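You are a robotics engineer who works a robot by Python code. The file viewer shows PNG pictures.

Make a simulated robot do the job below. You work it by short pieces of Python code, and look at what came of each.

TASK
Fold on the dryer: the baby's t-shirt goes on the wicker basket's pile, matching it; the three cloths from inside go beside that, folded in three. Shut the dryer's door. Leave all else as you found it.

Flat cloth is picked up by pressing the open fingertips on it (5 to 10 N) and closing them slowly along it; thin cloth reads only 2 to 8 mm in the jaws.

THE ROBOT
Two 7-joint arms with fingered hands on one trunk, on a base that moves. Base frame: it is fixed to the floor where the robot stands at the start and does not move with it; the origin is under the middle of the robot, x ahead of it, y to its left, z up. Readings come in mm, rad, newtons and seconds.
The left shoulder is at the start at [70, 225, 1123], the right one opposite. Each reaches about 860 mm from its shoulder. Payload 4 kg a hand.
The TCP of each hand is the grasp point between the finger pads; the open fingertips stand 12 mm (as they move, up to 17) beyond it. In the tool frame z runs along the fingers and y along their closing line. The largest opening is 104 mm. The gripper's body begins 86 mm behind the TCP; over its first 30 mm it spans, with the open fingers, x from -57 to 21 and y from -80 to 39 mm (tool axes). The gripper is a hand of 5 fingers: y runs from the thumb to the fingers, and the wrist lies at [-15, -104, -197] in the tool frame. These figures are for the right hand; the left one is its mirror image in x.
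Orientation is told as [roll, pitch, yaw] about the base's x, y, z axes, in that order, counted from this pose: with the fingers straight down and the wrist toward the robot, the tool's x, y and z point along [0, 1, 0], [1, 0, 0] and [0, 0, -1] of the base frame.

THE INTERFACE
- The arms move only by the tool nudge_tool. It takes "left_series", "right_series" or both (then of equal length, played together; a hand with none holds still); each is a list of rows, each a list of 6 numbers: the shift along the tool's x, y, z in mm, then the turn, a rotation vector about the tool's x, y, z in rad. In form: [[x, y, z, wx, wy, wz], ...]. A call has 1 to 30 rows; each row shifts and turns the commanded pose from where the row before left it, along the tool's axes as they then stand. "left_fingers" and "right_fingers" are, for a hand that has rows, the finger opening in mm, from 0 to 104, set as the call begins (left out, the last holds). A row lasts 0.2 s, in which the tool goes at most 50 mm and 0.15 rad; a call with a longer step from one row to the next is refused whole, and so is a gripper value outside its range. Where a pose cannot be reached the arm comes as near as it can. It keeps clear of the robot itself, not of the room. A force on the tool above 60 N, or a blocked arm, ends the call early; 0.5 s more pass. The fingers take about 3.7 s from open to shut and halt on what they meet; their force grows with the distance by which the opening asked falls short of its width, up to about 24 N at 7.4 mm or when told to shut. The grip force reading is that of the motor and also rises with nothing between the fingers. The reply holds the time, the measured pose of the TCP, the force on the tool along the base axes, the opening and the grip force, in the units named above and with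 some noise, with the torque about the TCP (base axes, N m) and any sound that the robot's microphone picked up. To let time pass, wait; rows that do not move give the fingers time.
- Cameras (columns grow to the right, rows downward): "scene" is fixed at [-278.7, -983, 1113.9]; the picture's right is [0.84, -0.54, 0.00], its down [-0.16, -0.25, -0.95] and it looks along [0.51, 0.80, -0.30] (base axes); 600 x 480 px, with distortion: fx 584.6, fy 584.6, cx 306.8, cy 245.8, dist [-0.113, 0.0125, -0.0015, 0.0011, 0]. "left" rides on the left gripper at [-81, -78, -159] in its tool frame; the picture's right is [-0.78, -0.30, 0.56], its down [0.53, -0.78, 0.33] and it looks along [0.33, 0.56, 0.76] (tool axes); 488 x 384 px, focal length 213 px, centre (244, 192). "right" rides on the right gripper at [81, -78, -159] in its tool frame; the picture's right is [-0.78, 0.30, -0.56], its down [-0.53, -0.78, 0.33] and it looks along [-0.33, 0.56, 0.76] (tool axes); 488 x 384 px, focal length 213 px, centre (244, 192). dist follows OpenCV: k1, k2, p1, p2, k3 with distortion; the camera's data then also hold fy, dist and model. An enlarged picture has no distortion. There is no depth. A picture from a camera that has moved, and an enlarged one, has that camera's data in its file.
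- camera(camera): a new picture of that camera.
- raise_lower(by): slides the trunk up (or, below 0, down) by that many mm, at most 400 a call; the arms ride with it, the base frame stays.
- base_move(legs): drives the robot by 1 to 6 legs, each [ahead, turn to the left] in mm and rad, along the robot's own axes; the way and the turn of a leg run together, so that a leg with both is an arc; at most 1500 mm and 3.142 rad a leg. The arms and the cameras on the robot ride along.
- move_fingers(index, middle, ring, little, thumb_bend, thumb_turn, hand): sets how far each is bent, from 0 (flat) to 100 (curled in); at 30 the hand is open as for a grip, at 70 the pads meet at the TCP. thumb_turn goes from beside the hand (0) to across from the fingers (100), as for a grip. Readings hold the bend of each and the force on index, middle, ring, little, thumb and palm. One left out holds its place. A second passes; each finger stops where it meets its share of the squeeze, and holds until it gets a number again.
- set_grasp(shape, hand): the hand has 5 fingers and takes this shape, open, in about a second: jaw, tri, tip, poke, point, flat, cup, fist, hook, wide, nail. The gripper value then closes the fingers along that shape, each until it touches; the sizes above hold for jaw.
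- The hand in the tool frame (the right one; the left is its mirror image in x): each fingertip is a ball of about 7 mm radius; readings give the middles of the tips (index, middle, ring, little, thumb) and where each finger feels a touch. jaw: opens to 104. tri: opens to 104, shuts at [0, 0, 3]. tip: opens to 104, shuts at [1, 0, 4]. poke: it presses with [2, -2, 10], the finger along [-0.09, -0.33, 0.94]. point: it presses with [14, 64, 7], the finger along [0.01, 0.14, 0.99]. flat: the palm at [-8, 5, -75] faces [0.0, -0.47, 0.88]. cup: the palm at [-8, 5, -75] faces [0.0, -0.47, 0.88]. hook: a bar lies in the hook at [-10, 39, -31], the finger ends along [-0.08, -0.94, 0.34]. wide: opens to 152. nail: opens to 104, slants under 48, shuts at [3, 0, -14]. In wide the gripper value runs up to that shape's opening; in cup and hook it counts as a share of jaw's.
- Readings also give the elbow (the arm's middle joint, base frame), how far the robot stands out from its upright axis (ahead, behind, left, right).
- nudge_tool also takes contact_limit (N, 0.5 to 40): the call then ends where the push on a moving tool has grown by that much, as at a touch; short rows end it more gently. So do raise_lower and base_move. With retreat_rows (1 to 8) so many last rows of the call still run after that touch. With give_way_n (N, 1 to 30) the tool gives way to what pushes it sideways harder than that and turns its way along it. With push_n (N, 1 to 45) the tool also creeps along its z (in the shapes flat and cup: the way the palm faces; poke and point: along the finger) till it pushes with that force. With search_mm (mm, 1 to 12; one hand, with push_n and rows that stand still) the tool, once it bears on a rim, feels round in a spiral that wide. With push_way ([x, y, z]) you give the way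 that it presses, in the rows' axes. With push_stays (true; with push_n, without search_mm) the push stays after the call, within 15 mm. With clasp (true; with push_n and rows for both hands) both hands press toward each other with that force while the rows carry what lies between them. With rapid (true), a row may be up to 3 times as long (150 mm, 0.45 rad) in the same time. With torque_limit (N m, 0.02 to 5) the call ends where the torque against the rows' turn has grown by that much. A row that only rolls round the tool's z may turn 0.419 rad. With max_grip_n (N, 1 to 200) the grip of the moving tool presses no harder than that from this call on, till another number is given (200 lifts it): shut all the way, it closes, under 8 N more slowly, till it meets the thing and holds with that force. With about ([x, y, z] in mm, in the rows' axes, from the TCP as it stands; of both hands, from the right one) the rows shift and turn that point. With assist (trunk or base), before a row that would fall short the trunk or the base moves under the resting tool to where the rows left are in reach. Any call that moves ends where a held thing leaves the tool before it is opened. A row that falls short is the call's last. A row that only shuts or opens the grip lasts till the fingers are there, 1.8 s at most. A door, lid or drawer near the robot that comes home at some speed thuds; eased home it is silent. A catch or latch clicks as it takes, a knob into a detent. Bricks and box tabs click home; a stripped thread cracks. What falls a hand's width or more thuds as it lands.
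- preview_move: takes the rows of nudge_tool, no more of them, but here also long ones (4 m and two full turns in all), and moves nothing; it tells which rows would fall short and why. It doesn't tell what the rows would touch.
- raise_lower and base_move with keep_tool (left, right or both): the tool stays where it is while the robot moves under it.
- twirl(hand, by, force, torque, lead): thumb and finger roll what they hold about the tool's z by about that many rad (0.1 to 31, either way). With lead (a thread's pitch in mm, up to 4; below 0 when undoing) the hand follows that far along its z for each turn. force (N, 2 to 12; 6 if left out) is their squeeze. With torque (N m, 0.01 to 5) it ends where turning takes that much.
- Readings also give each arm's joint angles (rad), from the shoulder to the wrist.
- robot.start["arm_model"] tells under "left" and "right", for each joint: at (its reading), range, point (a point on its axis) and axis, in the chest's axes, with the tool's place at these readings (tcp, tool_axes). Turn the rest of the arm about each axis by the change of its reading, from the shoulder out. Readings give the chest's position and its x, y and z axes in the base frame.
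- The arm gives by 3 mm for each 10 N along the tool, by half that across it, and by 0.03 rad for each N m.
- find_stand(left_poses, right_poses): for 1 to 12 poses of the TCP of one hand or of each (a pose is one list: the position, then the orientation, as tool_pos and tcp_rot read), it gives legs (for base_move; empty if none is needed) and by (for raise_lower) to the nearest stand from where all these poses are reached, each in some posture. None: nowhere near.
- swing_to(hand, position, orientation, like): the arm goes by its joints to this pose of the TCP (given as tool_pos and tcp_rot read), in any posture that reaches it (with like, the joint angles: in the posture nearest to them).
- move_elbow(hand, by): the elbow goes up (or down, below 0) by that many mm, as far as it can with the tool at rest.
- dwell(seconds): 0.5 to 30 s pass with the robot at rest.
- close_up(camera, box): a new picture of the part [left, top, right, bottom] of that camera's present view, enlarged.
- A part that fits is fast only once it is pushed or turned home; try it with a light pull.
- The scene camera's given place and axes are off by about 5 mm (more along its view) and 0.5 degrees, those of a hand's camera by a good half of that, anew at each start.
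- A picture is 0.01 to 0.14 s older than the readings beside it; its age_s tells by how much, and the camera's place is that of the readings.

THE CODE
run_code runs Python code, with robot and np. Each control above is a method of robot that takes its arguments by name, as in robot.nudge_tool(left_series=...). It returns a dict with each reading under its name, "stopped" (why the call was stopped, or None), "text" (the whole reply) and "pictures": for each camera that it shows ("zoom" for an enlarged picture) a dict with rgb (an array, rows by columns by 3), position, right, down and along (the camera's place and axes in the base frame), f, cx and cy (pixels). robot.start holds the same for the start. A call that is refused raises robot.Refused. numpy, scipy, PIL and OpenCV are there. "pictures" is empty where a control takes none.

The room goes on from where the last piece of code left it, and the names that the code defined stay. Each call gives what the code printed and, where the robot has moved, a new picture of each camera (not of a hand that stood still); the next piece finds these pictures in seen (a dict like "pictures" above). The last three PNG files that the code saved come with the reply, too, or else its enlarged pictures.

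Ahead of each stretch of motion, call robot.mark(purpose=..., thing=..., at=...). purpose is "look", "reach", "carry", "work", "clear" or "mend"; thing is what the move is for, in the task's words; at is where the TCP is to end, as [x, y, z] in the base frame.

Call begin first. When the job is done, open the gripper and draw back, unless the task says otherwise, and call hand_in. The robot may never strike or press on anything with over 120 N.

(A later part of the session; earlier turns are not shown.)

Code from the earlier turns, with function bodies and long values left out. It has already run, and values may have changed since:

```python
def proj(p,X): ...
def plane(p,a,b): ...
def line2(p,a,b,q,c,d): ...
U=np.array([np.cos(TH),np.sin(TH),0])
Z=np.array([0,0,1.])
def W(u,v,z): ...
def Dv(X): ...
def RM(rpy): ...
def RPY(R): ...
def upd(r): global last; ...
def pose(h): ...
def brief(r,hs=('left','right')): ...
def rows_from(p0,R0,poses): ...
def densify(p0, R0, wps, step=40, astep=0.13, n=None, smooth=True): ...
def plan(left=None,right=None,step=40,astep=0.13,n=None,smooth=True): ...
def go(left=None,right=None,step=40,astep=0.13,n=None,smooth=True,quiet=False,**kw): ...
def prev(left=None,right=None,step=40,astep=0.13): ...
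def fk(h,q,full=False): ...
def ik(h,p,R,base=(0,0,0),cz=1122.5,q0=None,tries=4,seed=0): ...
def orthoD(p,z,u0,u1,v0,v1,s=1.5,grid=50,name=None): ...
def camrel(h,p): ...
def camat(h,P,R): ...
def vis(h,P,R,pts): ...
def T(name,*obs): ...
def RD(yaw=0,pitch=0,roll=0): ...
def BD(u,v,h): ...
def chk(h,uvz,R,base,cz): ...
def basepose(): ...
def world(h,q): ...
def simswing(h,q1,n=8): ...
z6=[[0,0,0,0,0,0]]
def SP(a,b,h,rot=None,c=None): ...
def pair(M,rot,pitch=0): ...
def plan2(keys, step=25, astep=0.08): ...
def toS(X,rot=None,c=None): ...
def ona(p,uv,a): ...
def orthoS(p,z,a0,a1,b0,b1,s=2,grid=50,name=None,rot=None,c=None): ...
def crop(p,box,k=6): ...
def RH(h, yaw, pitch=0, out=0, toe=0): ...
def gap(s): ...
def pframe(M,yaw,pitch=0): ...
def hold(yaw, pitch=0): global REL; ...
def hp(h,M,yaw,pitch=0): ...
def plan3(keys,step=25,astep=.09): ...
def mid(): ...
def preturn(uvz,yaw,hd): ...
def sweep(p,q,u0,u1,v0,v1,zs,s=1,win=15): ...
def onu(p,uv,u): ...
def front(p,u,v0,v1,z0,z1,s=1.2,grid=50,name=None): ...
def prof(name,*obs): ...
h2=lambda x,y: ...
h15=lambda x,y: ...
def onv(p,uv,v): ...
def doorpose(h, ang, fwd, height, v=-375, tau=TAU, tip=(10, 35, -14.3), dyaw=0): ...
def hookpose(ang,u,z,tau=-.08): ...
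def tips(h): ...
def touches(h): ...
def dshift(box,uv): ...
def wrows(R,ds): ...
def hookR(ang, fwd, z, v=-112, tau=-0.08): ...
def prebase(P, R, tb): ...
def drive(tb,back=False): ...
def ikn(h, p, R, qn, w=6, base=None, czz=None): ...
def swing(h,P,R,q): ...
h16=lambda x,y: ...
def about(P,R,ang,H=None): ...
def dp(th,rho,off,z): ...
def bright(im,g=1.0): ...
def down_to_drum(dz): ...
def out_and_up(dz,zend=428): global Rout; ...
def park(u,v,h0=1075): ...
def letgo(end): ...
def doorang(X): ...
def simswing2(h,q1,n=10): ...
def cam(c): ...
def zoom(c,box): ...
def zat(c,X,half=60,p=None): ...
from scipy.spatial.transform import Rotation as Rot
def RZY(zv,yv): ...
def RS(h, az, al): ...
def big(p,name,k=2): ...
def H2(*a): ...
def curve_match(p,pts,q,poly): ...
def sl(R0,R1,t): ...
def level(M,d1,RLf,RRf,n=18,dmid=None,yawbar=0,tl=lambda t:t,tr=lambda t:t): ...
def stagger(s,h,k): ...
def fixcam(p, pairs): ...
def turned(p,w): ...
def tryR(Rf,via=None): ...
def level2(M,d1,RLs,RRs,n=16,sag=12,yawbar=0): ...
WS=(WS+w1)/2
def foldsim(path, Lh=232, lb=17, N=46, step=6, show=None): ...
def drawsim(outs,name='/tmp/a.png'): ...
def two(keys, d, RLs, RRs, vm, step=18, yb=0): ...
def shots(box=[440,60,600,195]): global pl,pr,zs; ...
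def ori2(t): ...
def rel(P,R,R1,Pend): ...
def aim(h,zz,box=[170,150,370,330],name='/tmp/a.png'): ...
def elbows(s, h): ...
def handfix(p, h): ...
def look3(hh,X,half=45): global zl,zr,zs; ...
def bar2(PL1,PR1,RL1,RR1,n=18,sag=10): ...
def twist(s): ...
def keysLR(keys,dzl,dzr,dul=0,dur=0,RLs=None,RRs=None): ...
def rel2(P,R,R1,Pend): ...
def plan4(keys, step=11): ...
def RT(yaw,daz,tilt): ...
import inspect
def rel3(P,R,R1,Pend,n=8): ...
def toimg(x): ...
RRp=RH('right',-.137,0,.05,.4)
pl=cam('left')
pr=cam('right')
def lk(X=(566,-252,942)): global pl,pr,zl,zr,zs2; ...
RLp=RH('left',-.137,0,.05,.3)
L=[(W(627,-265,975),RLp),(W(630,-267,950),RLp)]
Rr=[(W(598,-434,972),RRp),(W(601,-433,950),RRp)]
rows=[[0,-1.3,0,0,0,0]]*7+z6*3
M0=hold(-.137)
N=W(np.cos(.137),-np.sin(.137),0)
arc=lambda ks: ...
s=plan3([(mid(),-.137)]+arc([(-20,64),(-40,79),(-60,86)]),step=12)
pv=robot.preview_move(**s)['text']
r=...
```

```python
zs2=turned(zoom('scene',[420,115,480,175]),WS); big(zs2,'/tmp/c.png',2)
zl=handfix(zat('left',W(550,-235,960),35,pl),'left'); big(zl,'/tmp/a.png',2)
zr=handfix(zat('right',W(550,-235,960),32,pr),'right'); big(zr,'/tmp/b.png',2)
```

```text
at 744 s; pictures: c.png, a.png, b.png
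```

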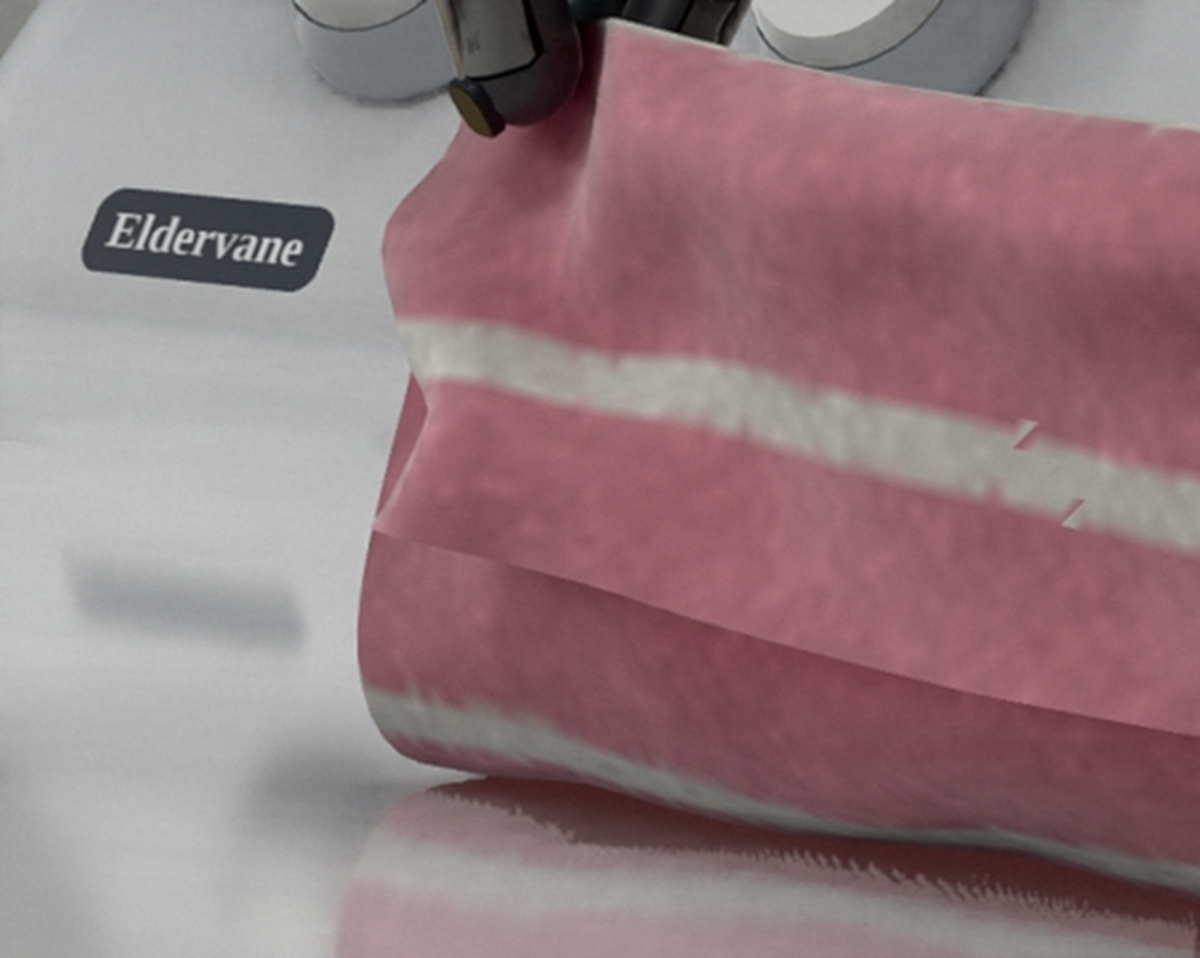

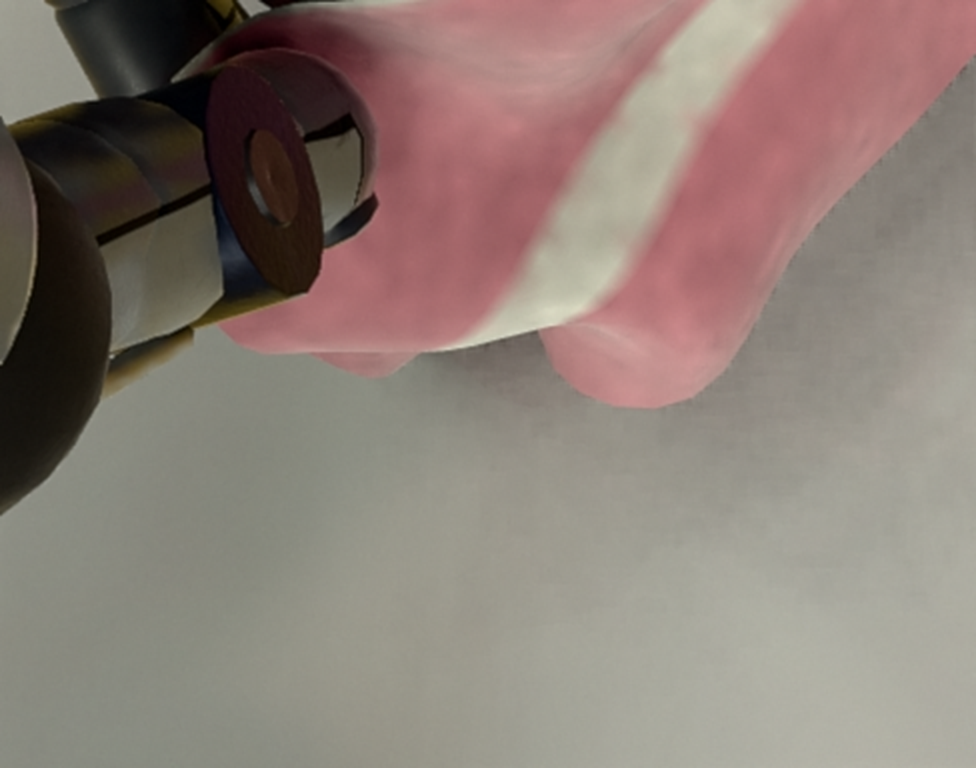

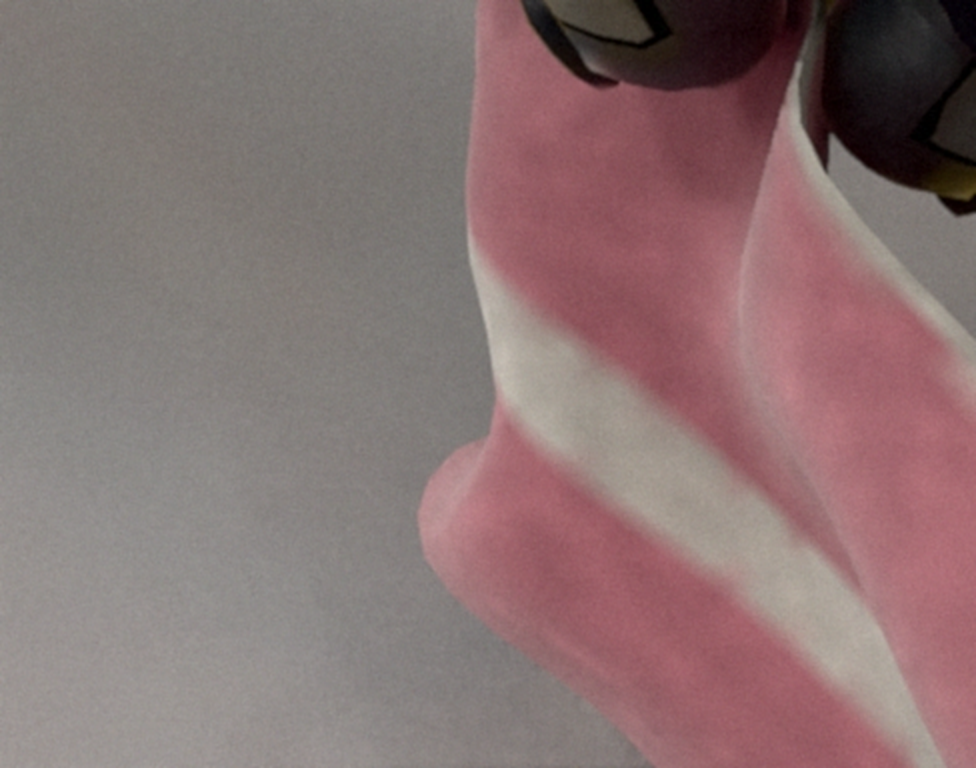

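```python
s={h+'_series':wrows(pose(h)[1],[N*-16+W(0,0,-2),N*-32+W(0,0,-8)])+z6*2 for h in('left','right')}
pv=robot.preview_move(**s)['text'];print(pv[:60]);elbows(s,'right')
if pv.startswith('every'):
    robot.mark(purpose='mend',thing='pink cloth (tucked corner)',at=list(map(float,pose('right')[0]+N*-48+W(0,0,-10))))
    r=upd(robot.nudge_tool(**s));brief(r)
    shots([400,80,560,208])
```

```text
every row is in reach
left fingertips at the last pose, as n
right margin 0.37 err 0.0 lowest elbow 1320 end q [ 1.83  0.56 -2.    2.15  0.9  -1.13  1.67] [ 389. -761. 1320.]
t 745.4 stopped None
left [ 551.  -151.8 1013.5] D [ 513.2 -251.6 1013.5] [-0.051 -0.003 -0.248] F [-0.7, 1.6, 0.1] open 0.0 grip 14.1 ff [0.0, 0.0, 0.0, 0.0, 0.0, 0.1] elb [238.0, 120.0, 1217.0]
right [ 554.8 -321.4 1014.8] D [ 485.4 -418.9 1014.8] [ 0.049 -0.004  0.45 ] F [0.3, -2.5, 0.2] open 0.0 grip 14.2 ff [0.0, 0.0, 0.0, 0.0, 0.0, 0.0] elb [523.0, -674.0, 1324.0]
at 746 s; pictures: scene, right, left, c.png, a.png, b.png
```

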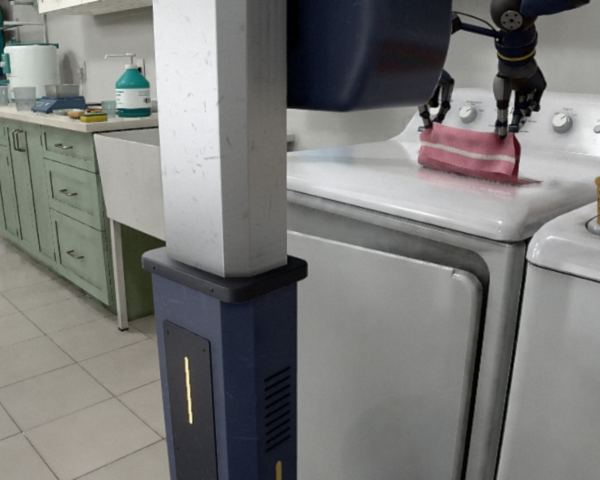

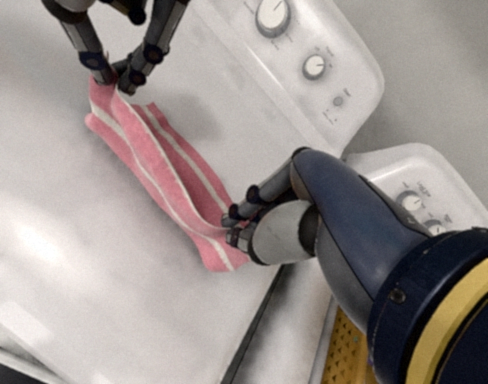

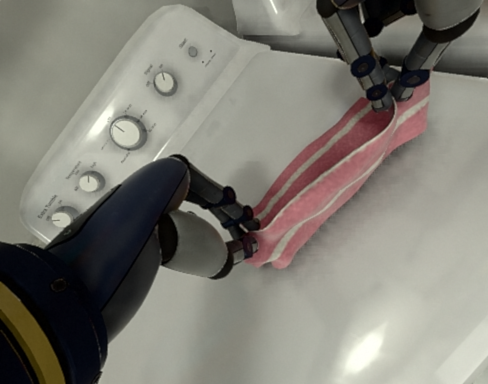

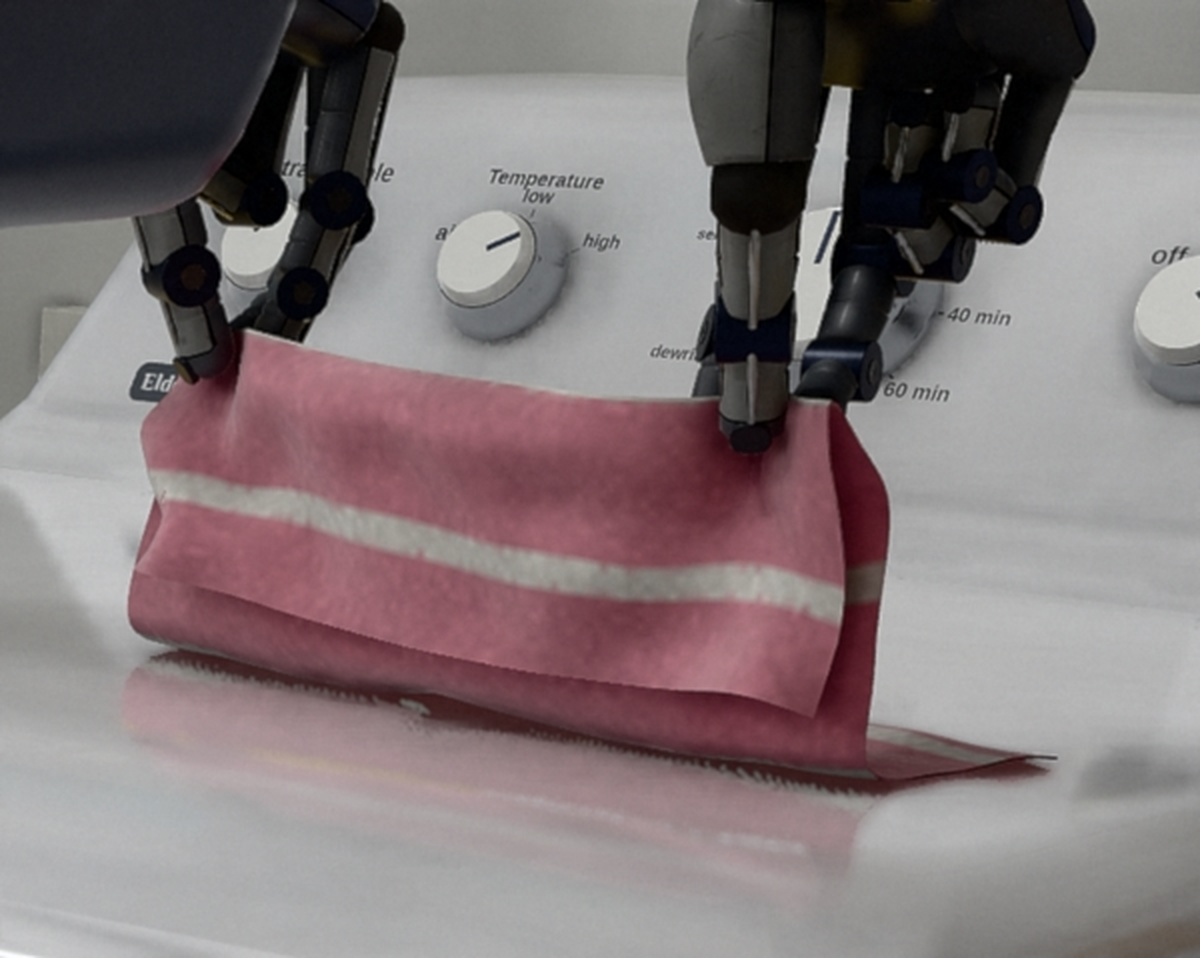

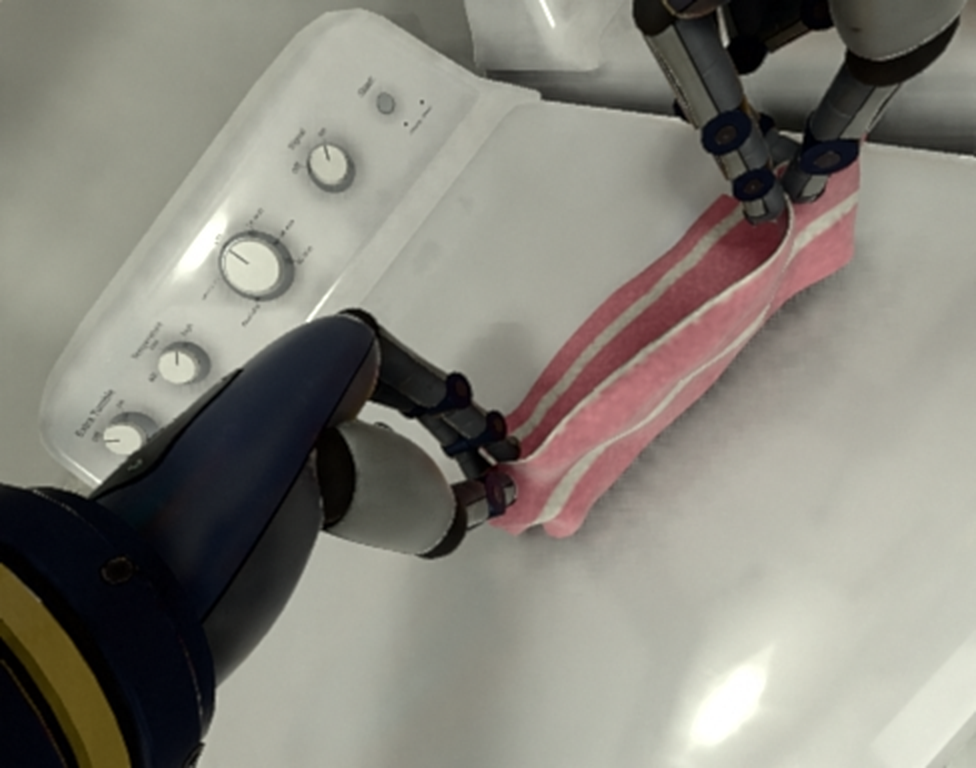

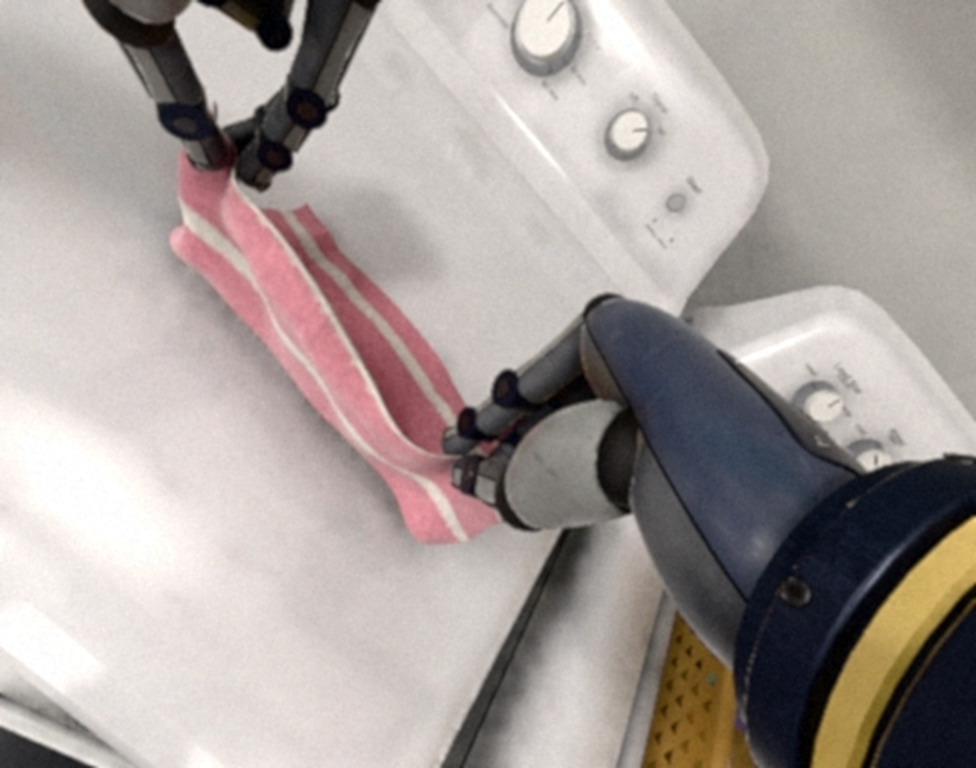

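```python
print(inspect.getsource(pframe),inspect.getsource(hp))
M1=mid()
for pt in(.4,.6,.8):
    for d,dz in((0,15),(30,25),(60,25)):
        (PL,RL),(PR,RR)=pose('left'),pose('right')
        ax=np.cross(Z,N);Rp=Rot.from_rotvec(ax*pt).as_matrix()
        s=plan([(PL+N*d+W(0,0,dz),Rp@RL)],[(PR+N*d+W(0,0,dz),RR)],step=25,astep=.14)
        print(pt,d,Dv(Rp@RL[:,2]).round(2),gap(s).min(),robot.preview_move(**s)['text'][:90].replace('\n',' '))
```

```text
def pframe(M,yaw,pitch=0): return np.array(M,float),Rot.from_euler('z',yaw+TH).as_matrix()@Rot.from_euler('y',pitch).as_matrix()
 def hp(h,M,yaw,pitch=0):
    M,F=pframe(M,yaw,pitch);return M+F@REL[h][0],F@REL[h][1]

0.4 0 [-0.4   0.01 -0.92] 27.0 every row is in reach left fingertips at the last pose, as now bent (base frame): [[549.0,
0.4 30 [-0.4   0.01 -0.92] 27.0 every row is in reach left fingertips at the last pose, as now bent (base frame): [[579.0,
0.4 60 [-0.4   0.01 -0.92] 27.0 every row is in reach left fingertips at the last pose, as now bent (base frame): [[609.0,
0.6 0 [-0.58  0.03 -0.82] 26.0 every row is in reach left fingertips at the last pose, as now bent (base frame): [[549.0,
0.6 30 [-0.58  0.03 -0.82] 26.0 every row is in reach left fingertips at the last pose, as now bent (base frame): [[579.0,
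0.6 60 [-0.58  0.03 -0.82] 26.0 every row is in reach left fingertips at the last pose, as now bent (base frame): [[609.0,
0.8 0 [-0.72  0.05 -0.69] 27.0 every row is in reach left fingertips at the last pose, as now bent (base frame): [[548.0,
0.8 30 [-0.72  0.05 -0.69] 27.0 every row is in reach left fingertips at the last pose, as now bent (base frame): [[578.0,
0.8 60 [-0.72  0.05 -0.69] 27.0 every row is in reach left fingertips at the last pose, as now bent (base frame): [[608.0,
at 746 s; pictures: scene
```

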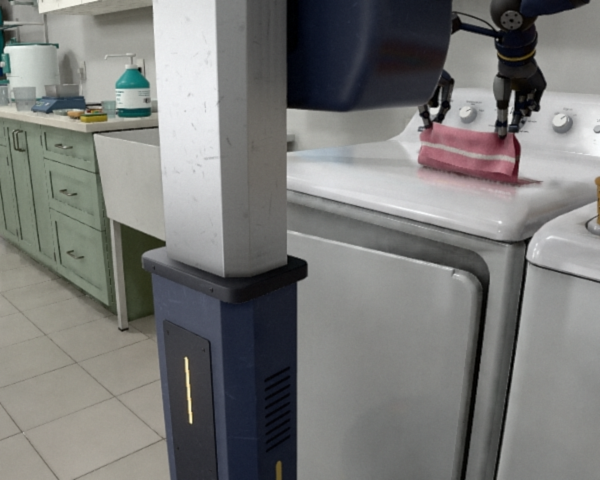

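```python
s=plan3([(M1,-.137,0),(M1+W(0,0,14),-.137,.68)],step=25,astep=.14)
pv=robot.preview_move(**s)['text'];print(len(s['left_series']),pv[:200],gap(s));elbows(s,'right');elbows(s,'left')
if pv.startswith('every') and gap(s).min()>10:
    robot.mark(purpose='mend',thing='pink cloth (tucked corner)',at=list(map(float,pose('right')[0]+W(0,0,14))))
    r=upd(robot.nudge_tool(**s));brief(r)
    shots([390,70,560,206])
```

```text
5 every row is in reach
left fingertips at the last pose, as now bent (base frame): [[548.0, -161.0, 1024.0], [549.0, -145.0, 1021.0], [592.0, -120.0, 1074.0], [596.0, -108.0, 1074.0], [539.0, -149.0, 1 [23. 23. 23. 23. 23.]
right margin 0.44 err 0.0 lowest elbow 1320 end q [ 1.82  0.54 -1.97  1.66  1.94 -1.05  0.93] [ 392. -755. 1320.]
left margin 0.50 err 0.0 lowest elbow 1223 end q [ 1.49  0.52 -1.5   1.37  1.72 -1.51  0.4 ] [ 329.   -7. 1234.]
t 747.4 stopped None
left [ 550.2 -151.3 1026.1] D [ 512.5 -251.  1026.1] [-0.286  0.64  -0.323] F [2.6, 0.6, 2.1] open 0.0 grip 13.8 ff [0.0, 0.1, 0.0, 0.0, 0.1, 0.1] elb [325.0, 55.0, 1240.0]
right [ 556.1 -321.7 1029.1] D [ 486.6 -419.5 1029.1] [0.358 0.613 0.55 ] F [0.3, -0.9, 0.1] open 0.0 grip 14.0 ff [0.0, 0.0, 0.1, 0.0, 0.0, 0.0] elb [527.0, -675.0, 1301.0]
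at 748 s; pictures: scene, right, left, c.png, a.png, b.png
```

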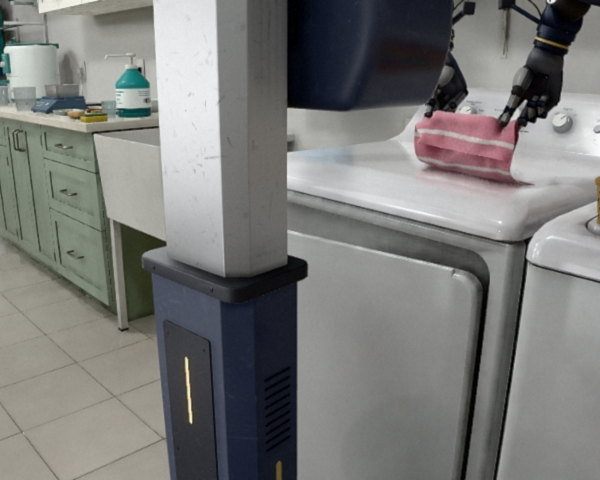

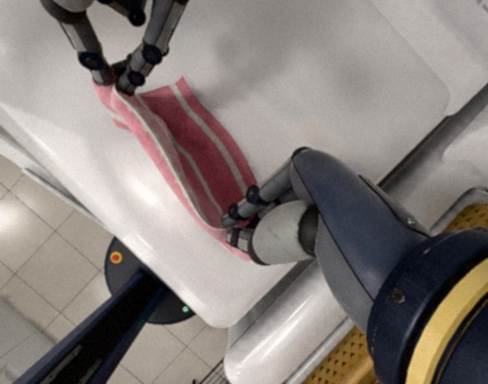

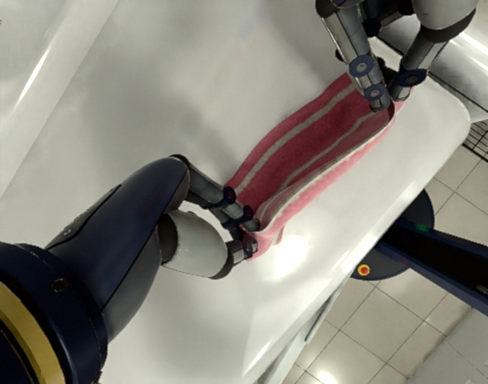

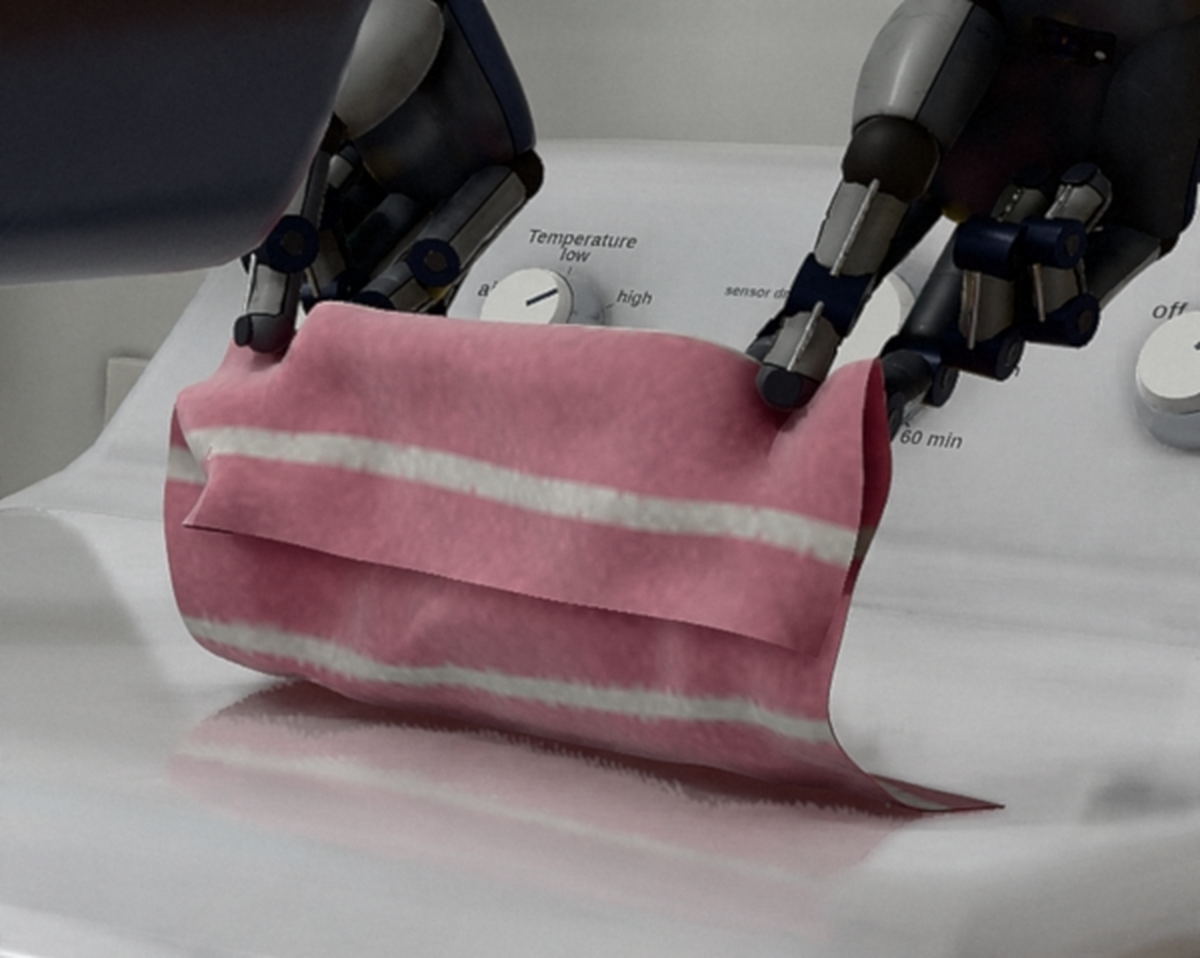

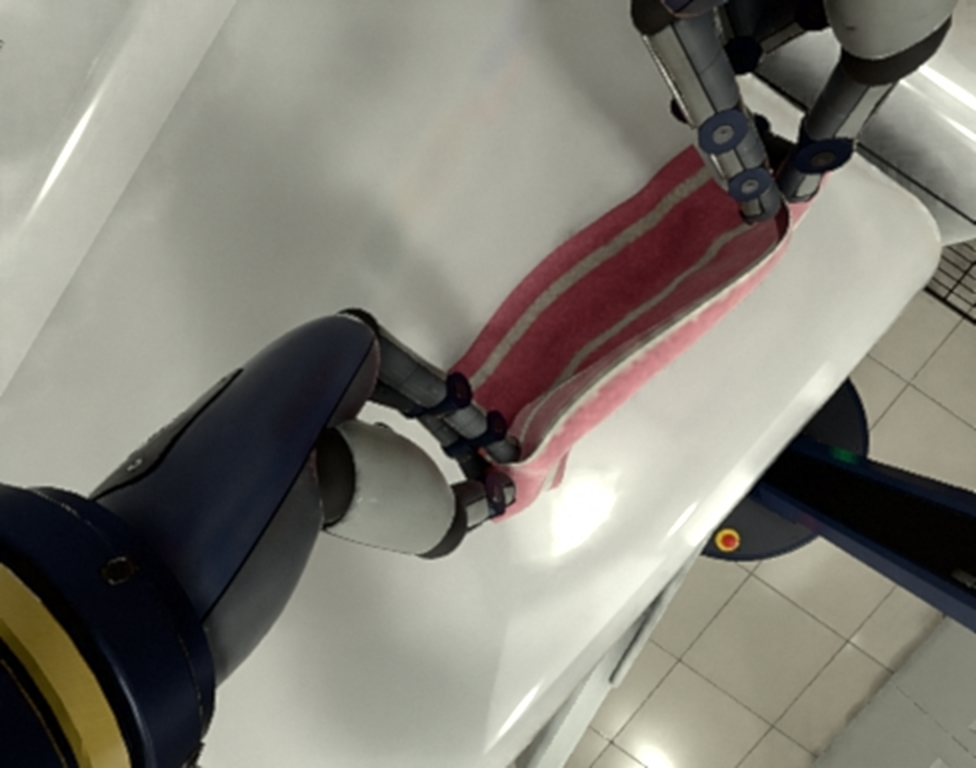

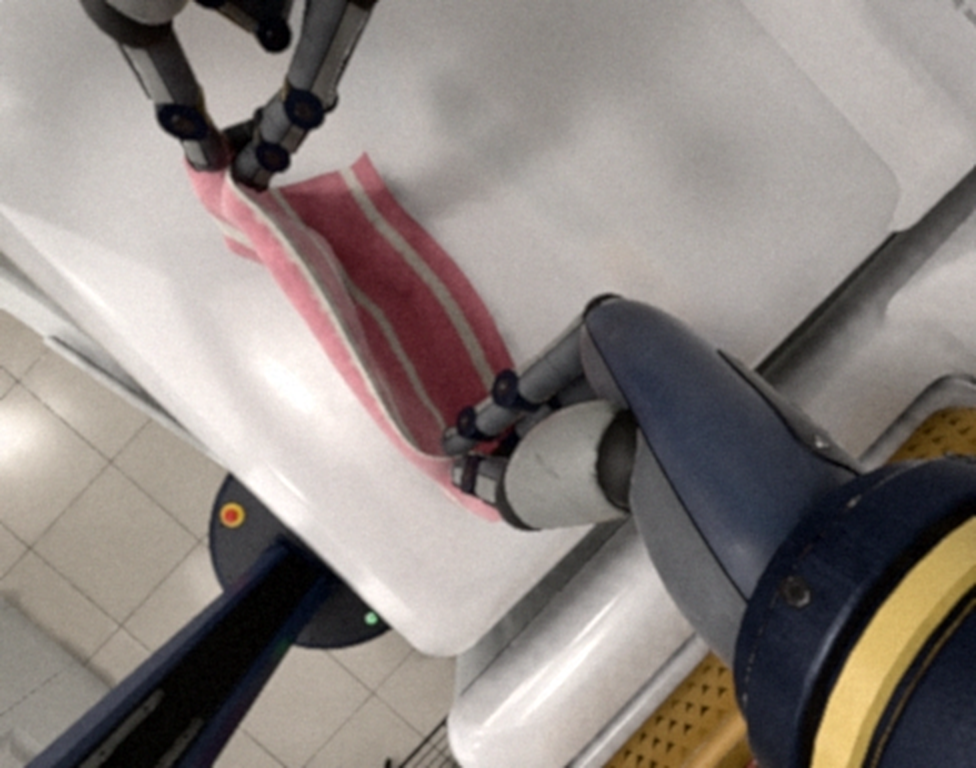

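```python
zs2=turned(zoom('scene',[405,110,465,170]),WS); 
im=np.clip((zs2['rgb'].astype(float)-40)*1.6,0,255).astype(np.uint8);big({'rgb':im},'/tmp/c.png',2)
zl=handfix(zat('left',W(500,-235,970),30,pl),'left'); big(zl,'/tmp/a.png',2)
zr=handfix(zat('right',W(500,-235,970),30,pr),'right'); big(zr,'/tmp/b.png',2)
```

```text
at 748 s; pictures: c.png, a.png, b.png
```

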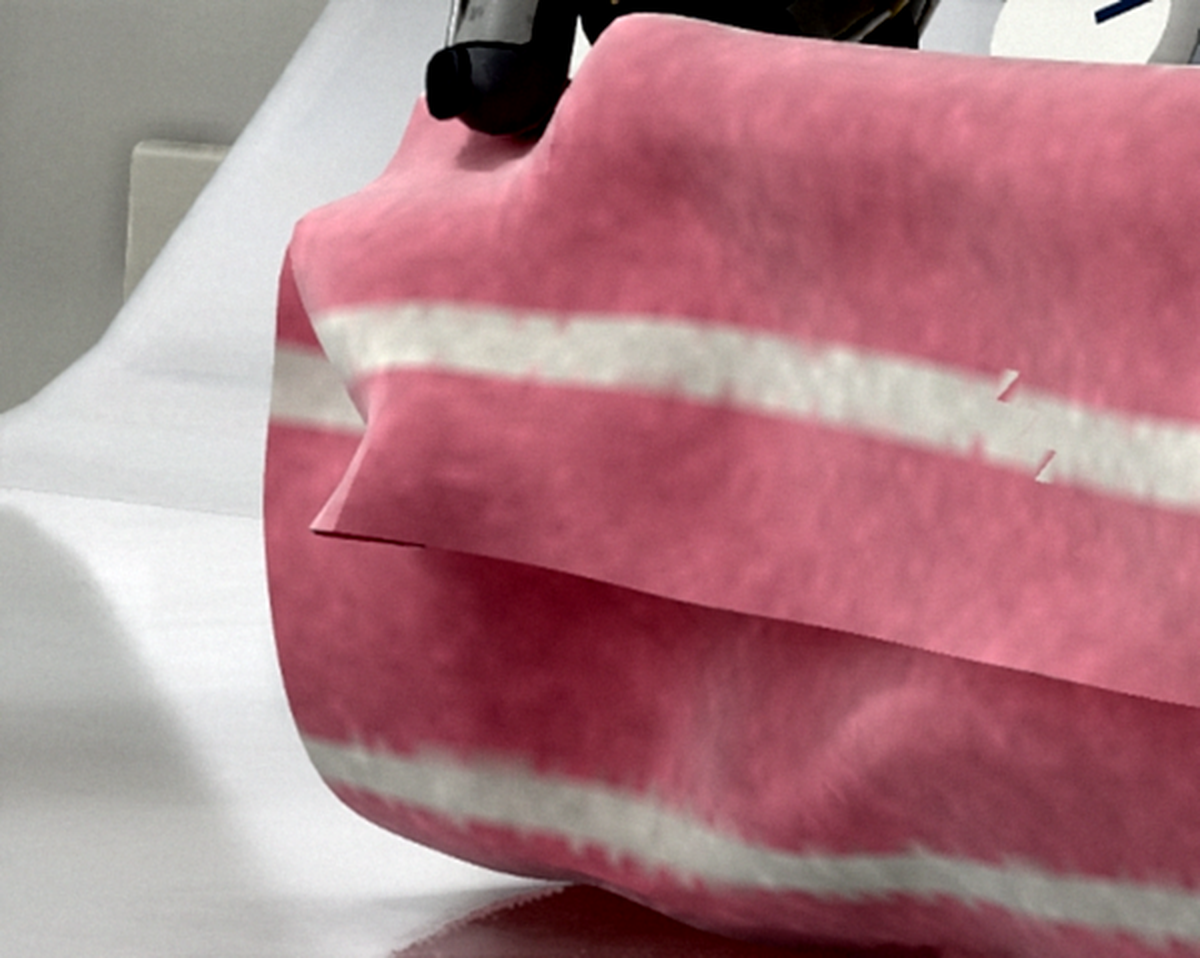

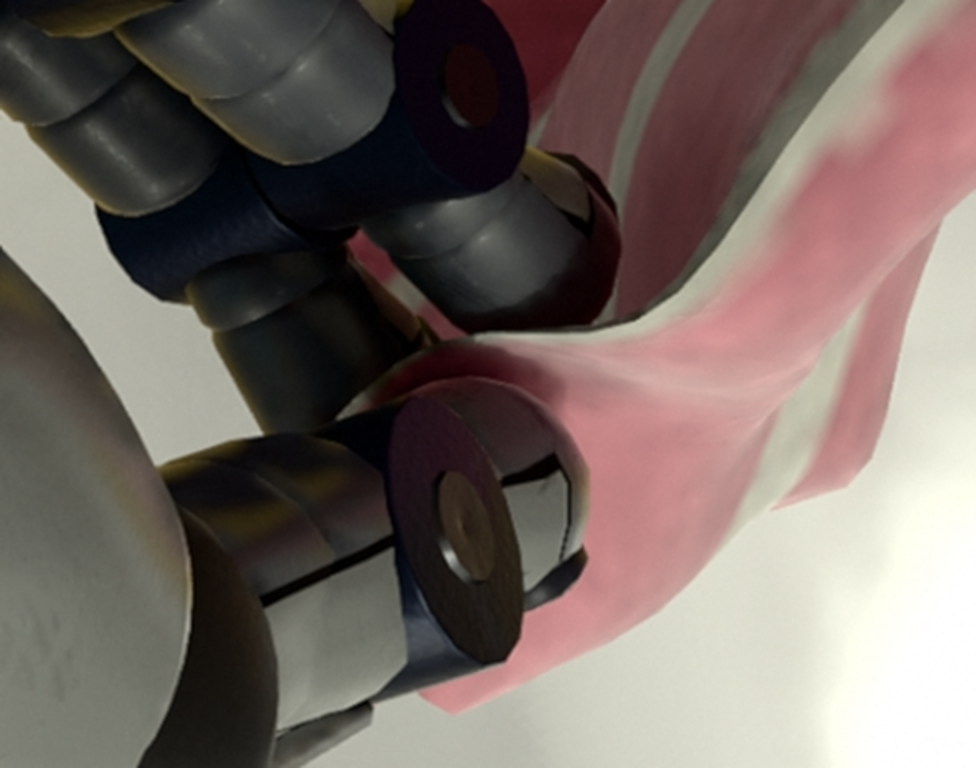

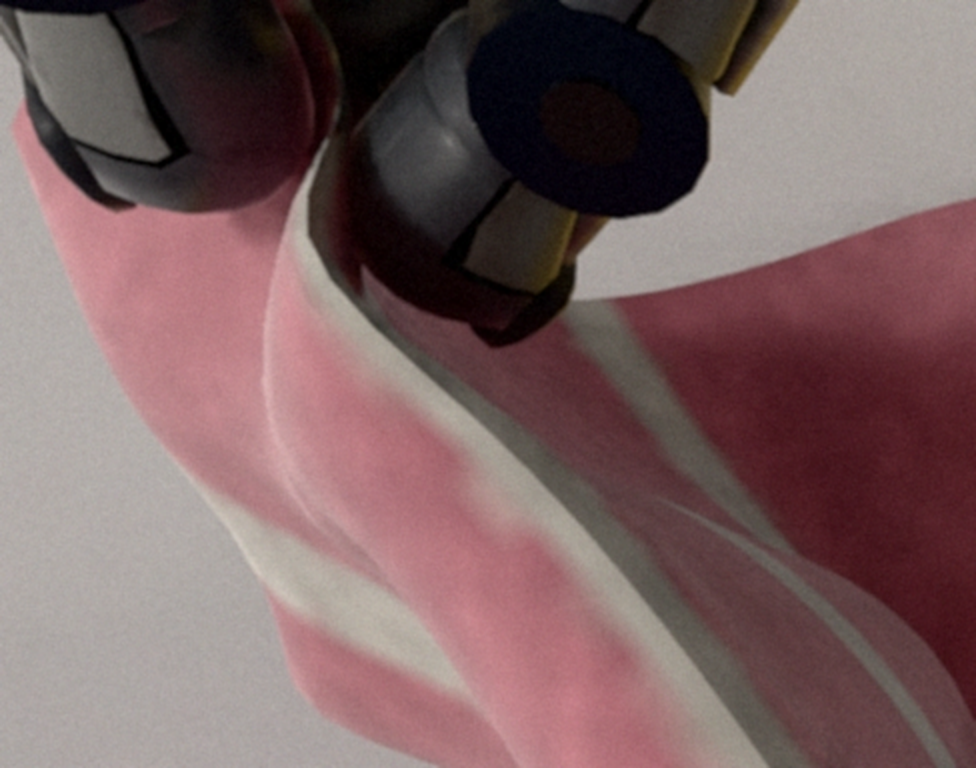

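```python
M2=mid()
s=plan3([(M2,-.137,.68),(M2+N*25+W(0,0,60),-.1,.3),(M2+N*70+W(0,0,100),-.03,0)],step=25,astep=.13)
pv=robot.preview_move(**s)['text'];print(len(s['left_series']),pv[:40],gap(s));elbows(s,'right');elbows(s,'left')
if pv.startswith('every') and gap(s).min()>10:
    robot.mark(purpose='mend',thing='pink cloth (shake out tucked corner)',at=list(map(float,pose('right')[0]+N*130+W(0,0,100))))
    r=upd(robot.nudge_tool(**s))
    s={h+'_series':wrows(pose(h)[1],[U*d for d in(60,-120,120,-120,110)])+z6*2 for h in('left','right')}
    pv=robot.preview_move(**s)['text'];print(pv[:40])
    if pv.startswith('every'):
        r=upd(robot.nudge_tool(**s,rapid=True));brief(r)
    shots([400,40,600,200])
```

```text
6 every row is in reach
left fingertips at [23. 23. 23. 23. 23. 23.]
right margin 0.64 err 0.0 lowest elbow 1314 end q [ 1.93  0.63 -1.81  1.87  1.3  -1.07  1.1 ] [ 370. -783. 1349.]
left margin 0.58 err 0.0 lowest elbow 1249 end q [ 1.62  0.7  -1.44  1.76  1.28 -1.18  0.7 ] [ 293.   40. 1272.]
every row is in reach
left fingertips at
t 751.9 stopped None
left [ 649.4 -142.3 1135. ] D [ 611.6 -260.6 1135. ] [-0.056 -0.021 -0.147] F [0.6, 2.0, -1.0] open 0.0 grip 14.7 ff [0.0, 0.0, 0.0, 0.0, 0.0, 0.0] elb [302.0, 77.0, 1273.0]
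right [ 671.4 -312.2 1135.9] D [ 601.7 -431.6 1135.9] [ 0.045 -0.019  0.553] F [-0.5, -3.1, 1.5] open 0.0 grip 13.9 ff [0.1, 0.0, 0.0, 0.0, 0.0, 0.0] elb [509.0, -681.0, 1367.0]
at 753 s; pictures: scene, right, left, c.png, a.png, b.png
```

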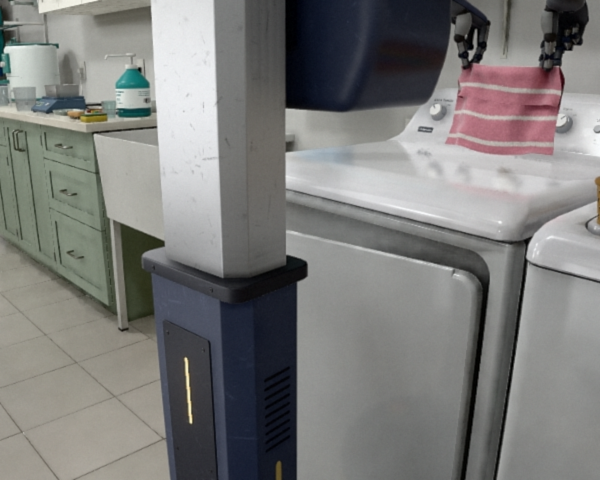

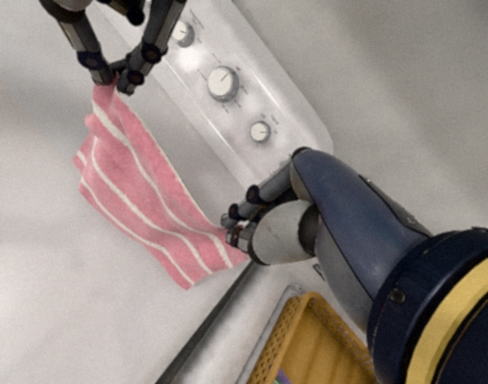

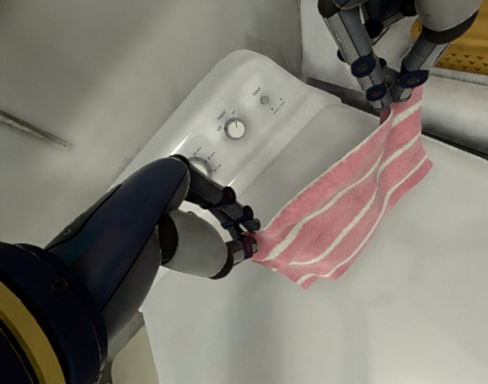

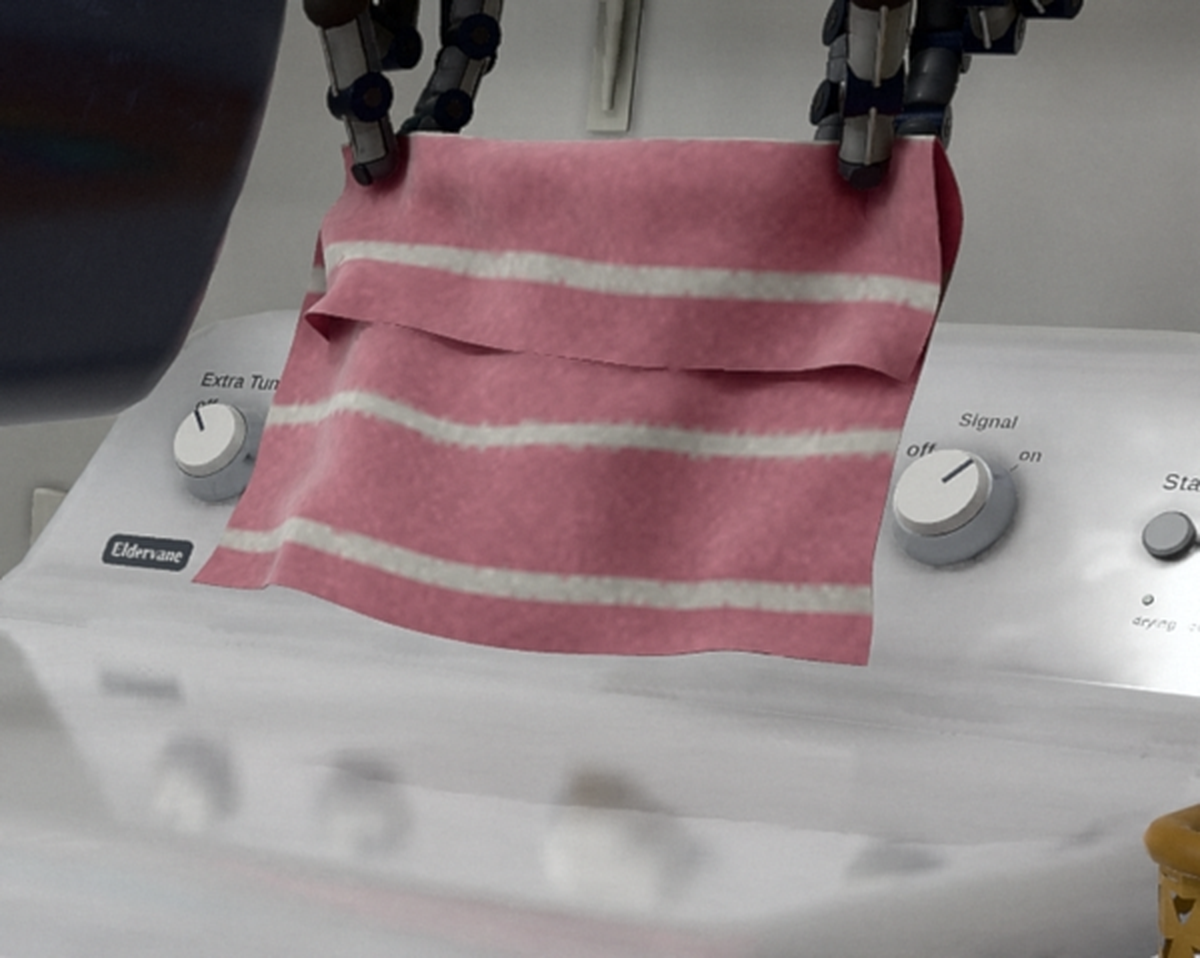

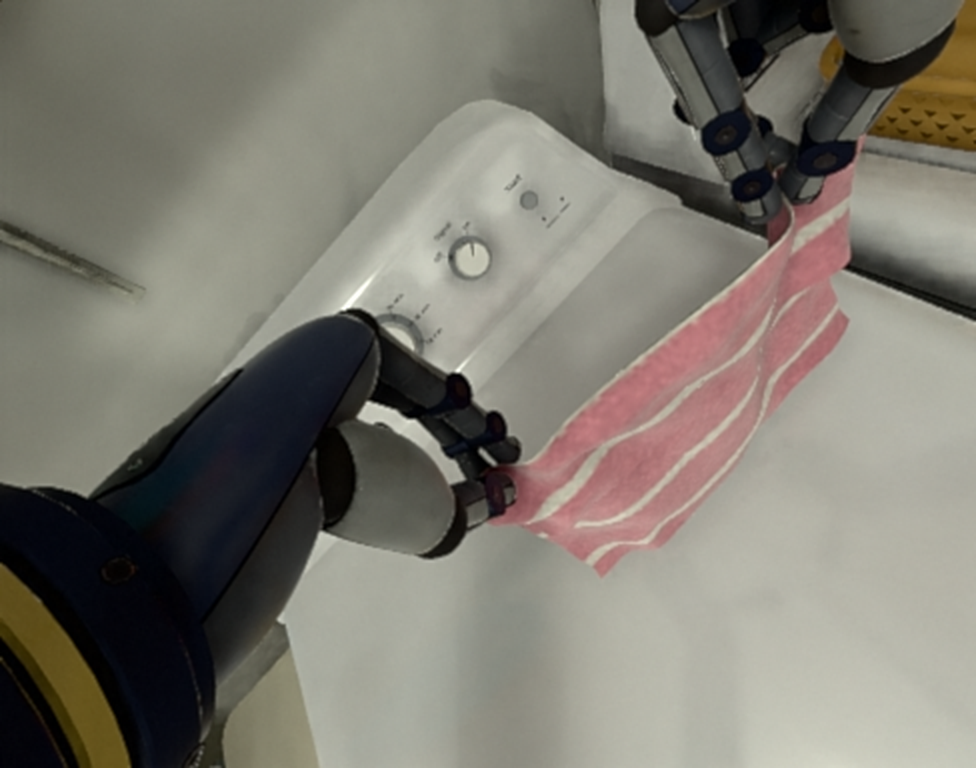

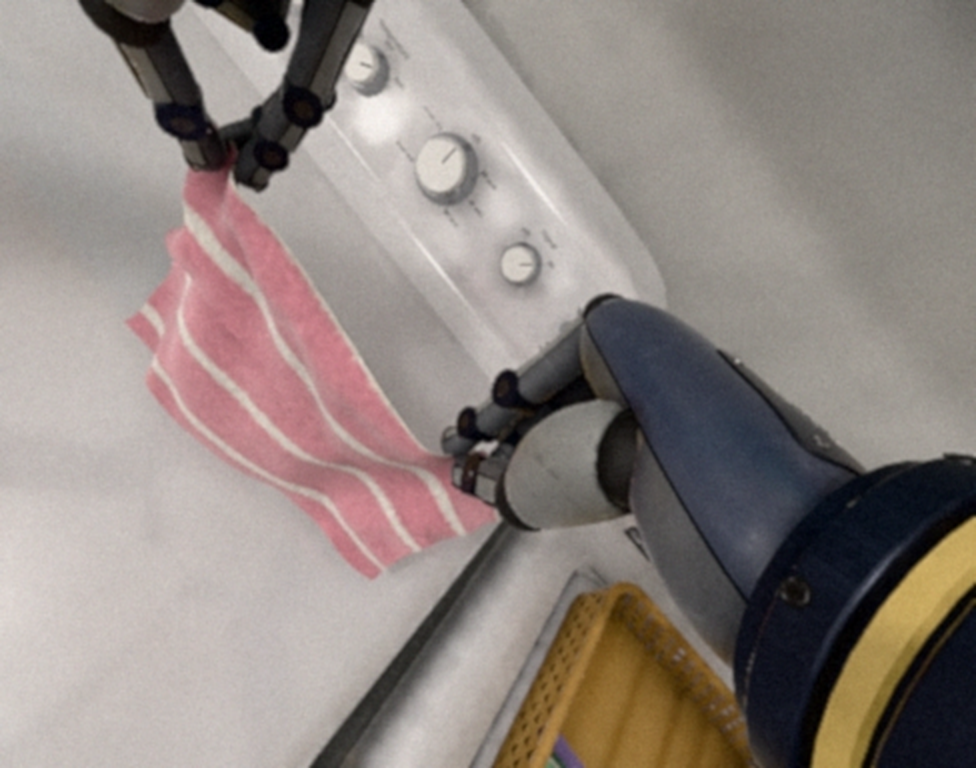

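```python
import time;time.sleep(1.0)
shots([430,50,580,170])
z3=turned(zoom('scene',[440,65,490,115]),WS);im=np.clip((z3['rgb'].astype(float)-40)*1.6,0,255).astype(np.uint8);big({'rgb':im},'/tmp/a.png',2)
```

```text
at 756 s; pictures: c.png, b.png, a.png
```

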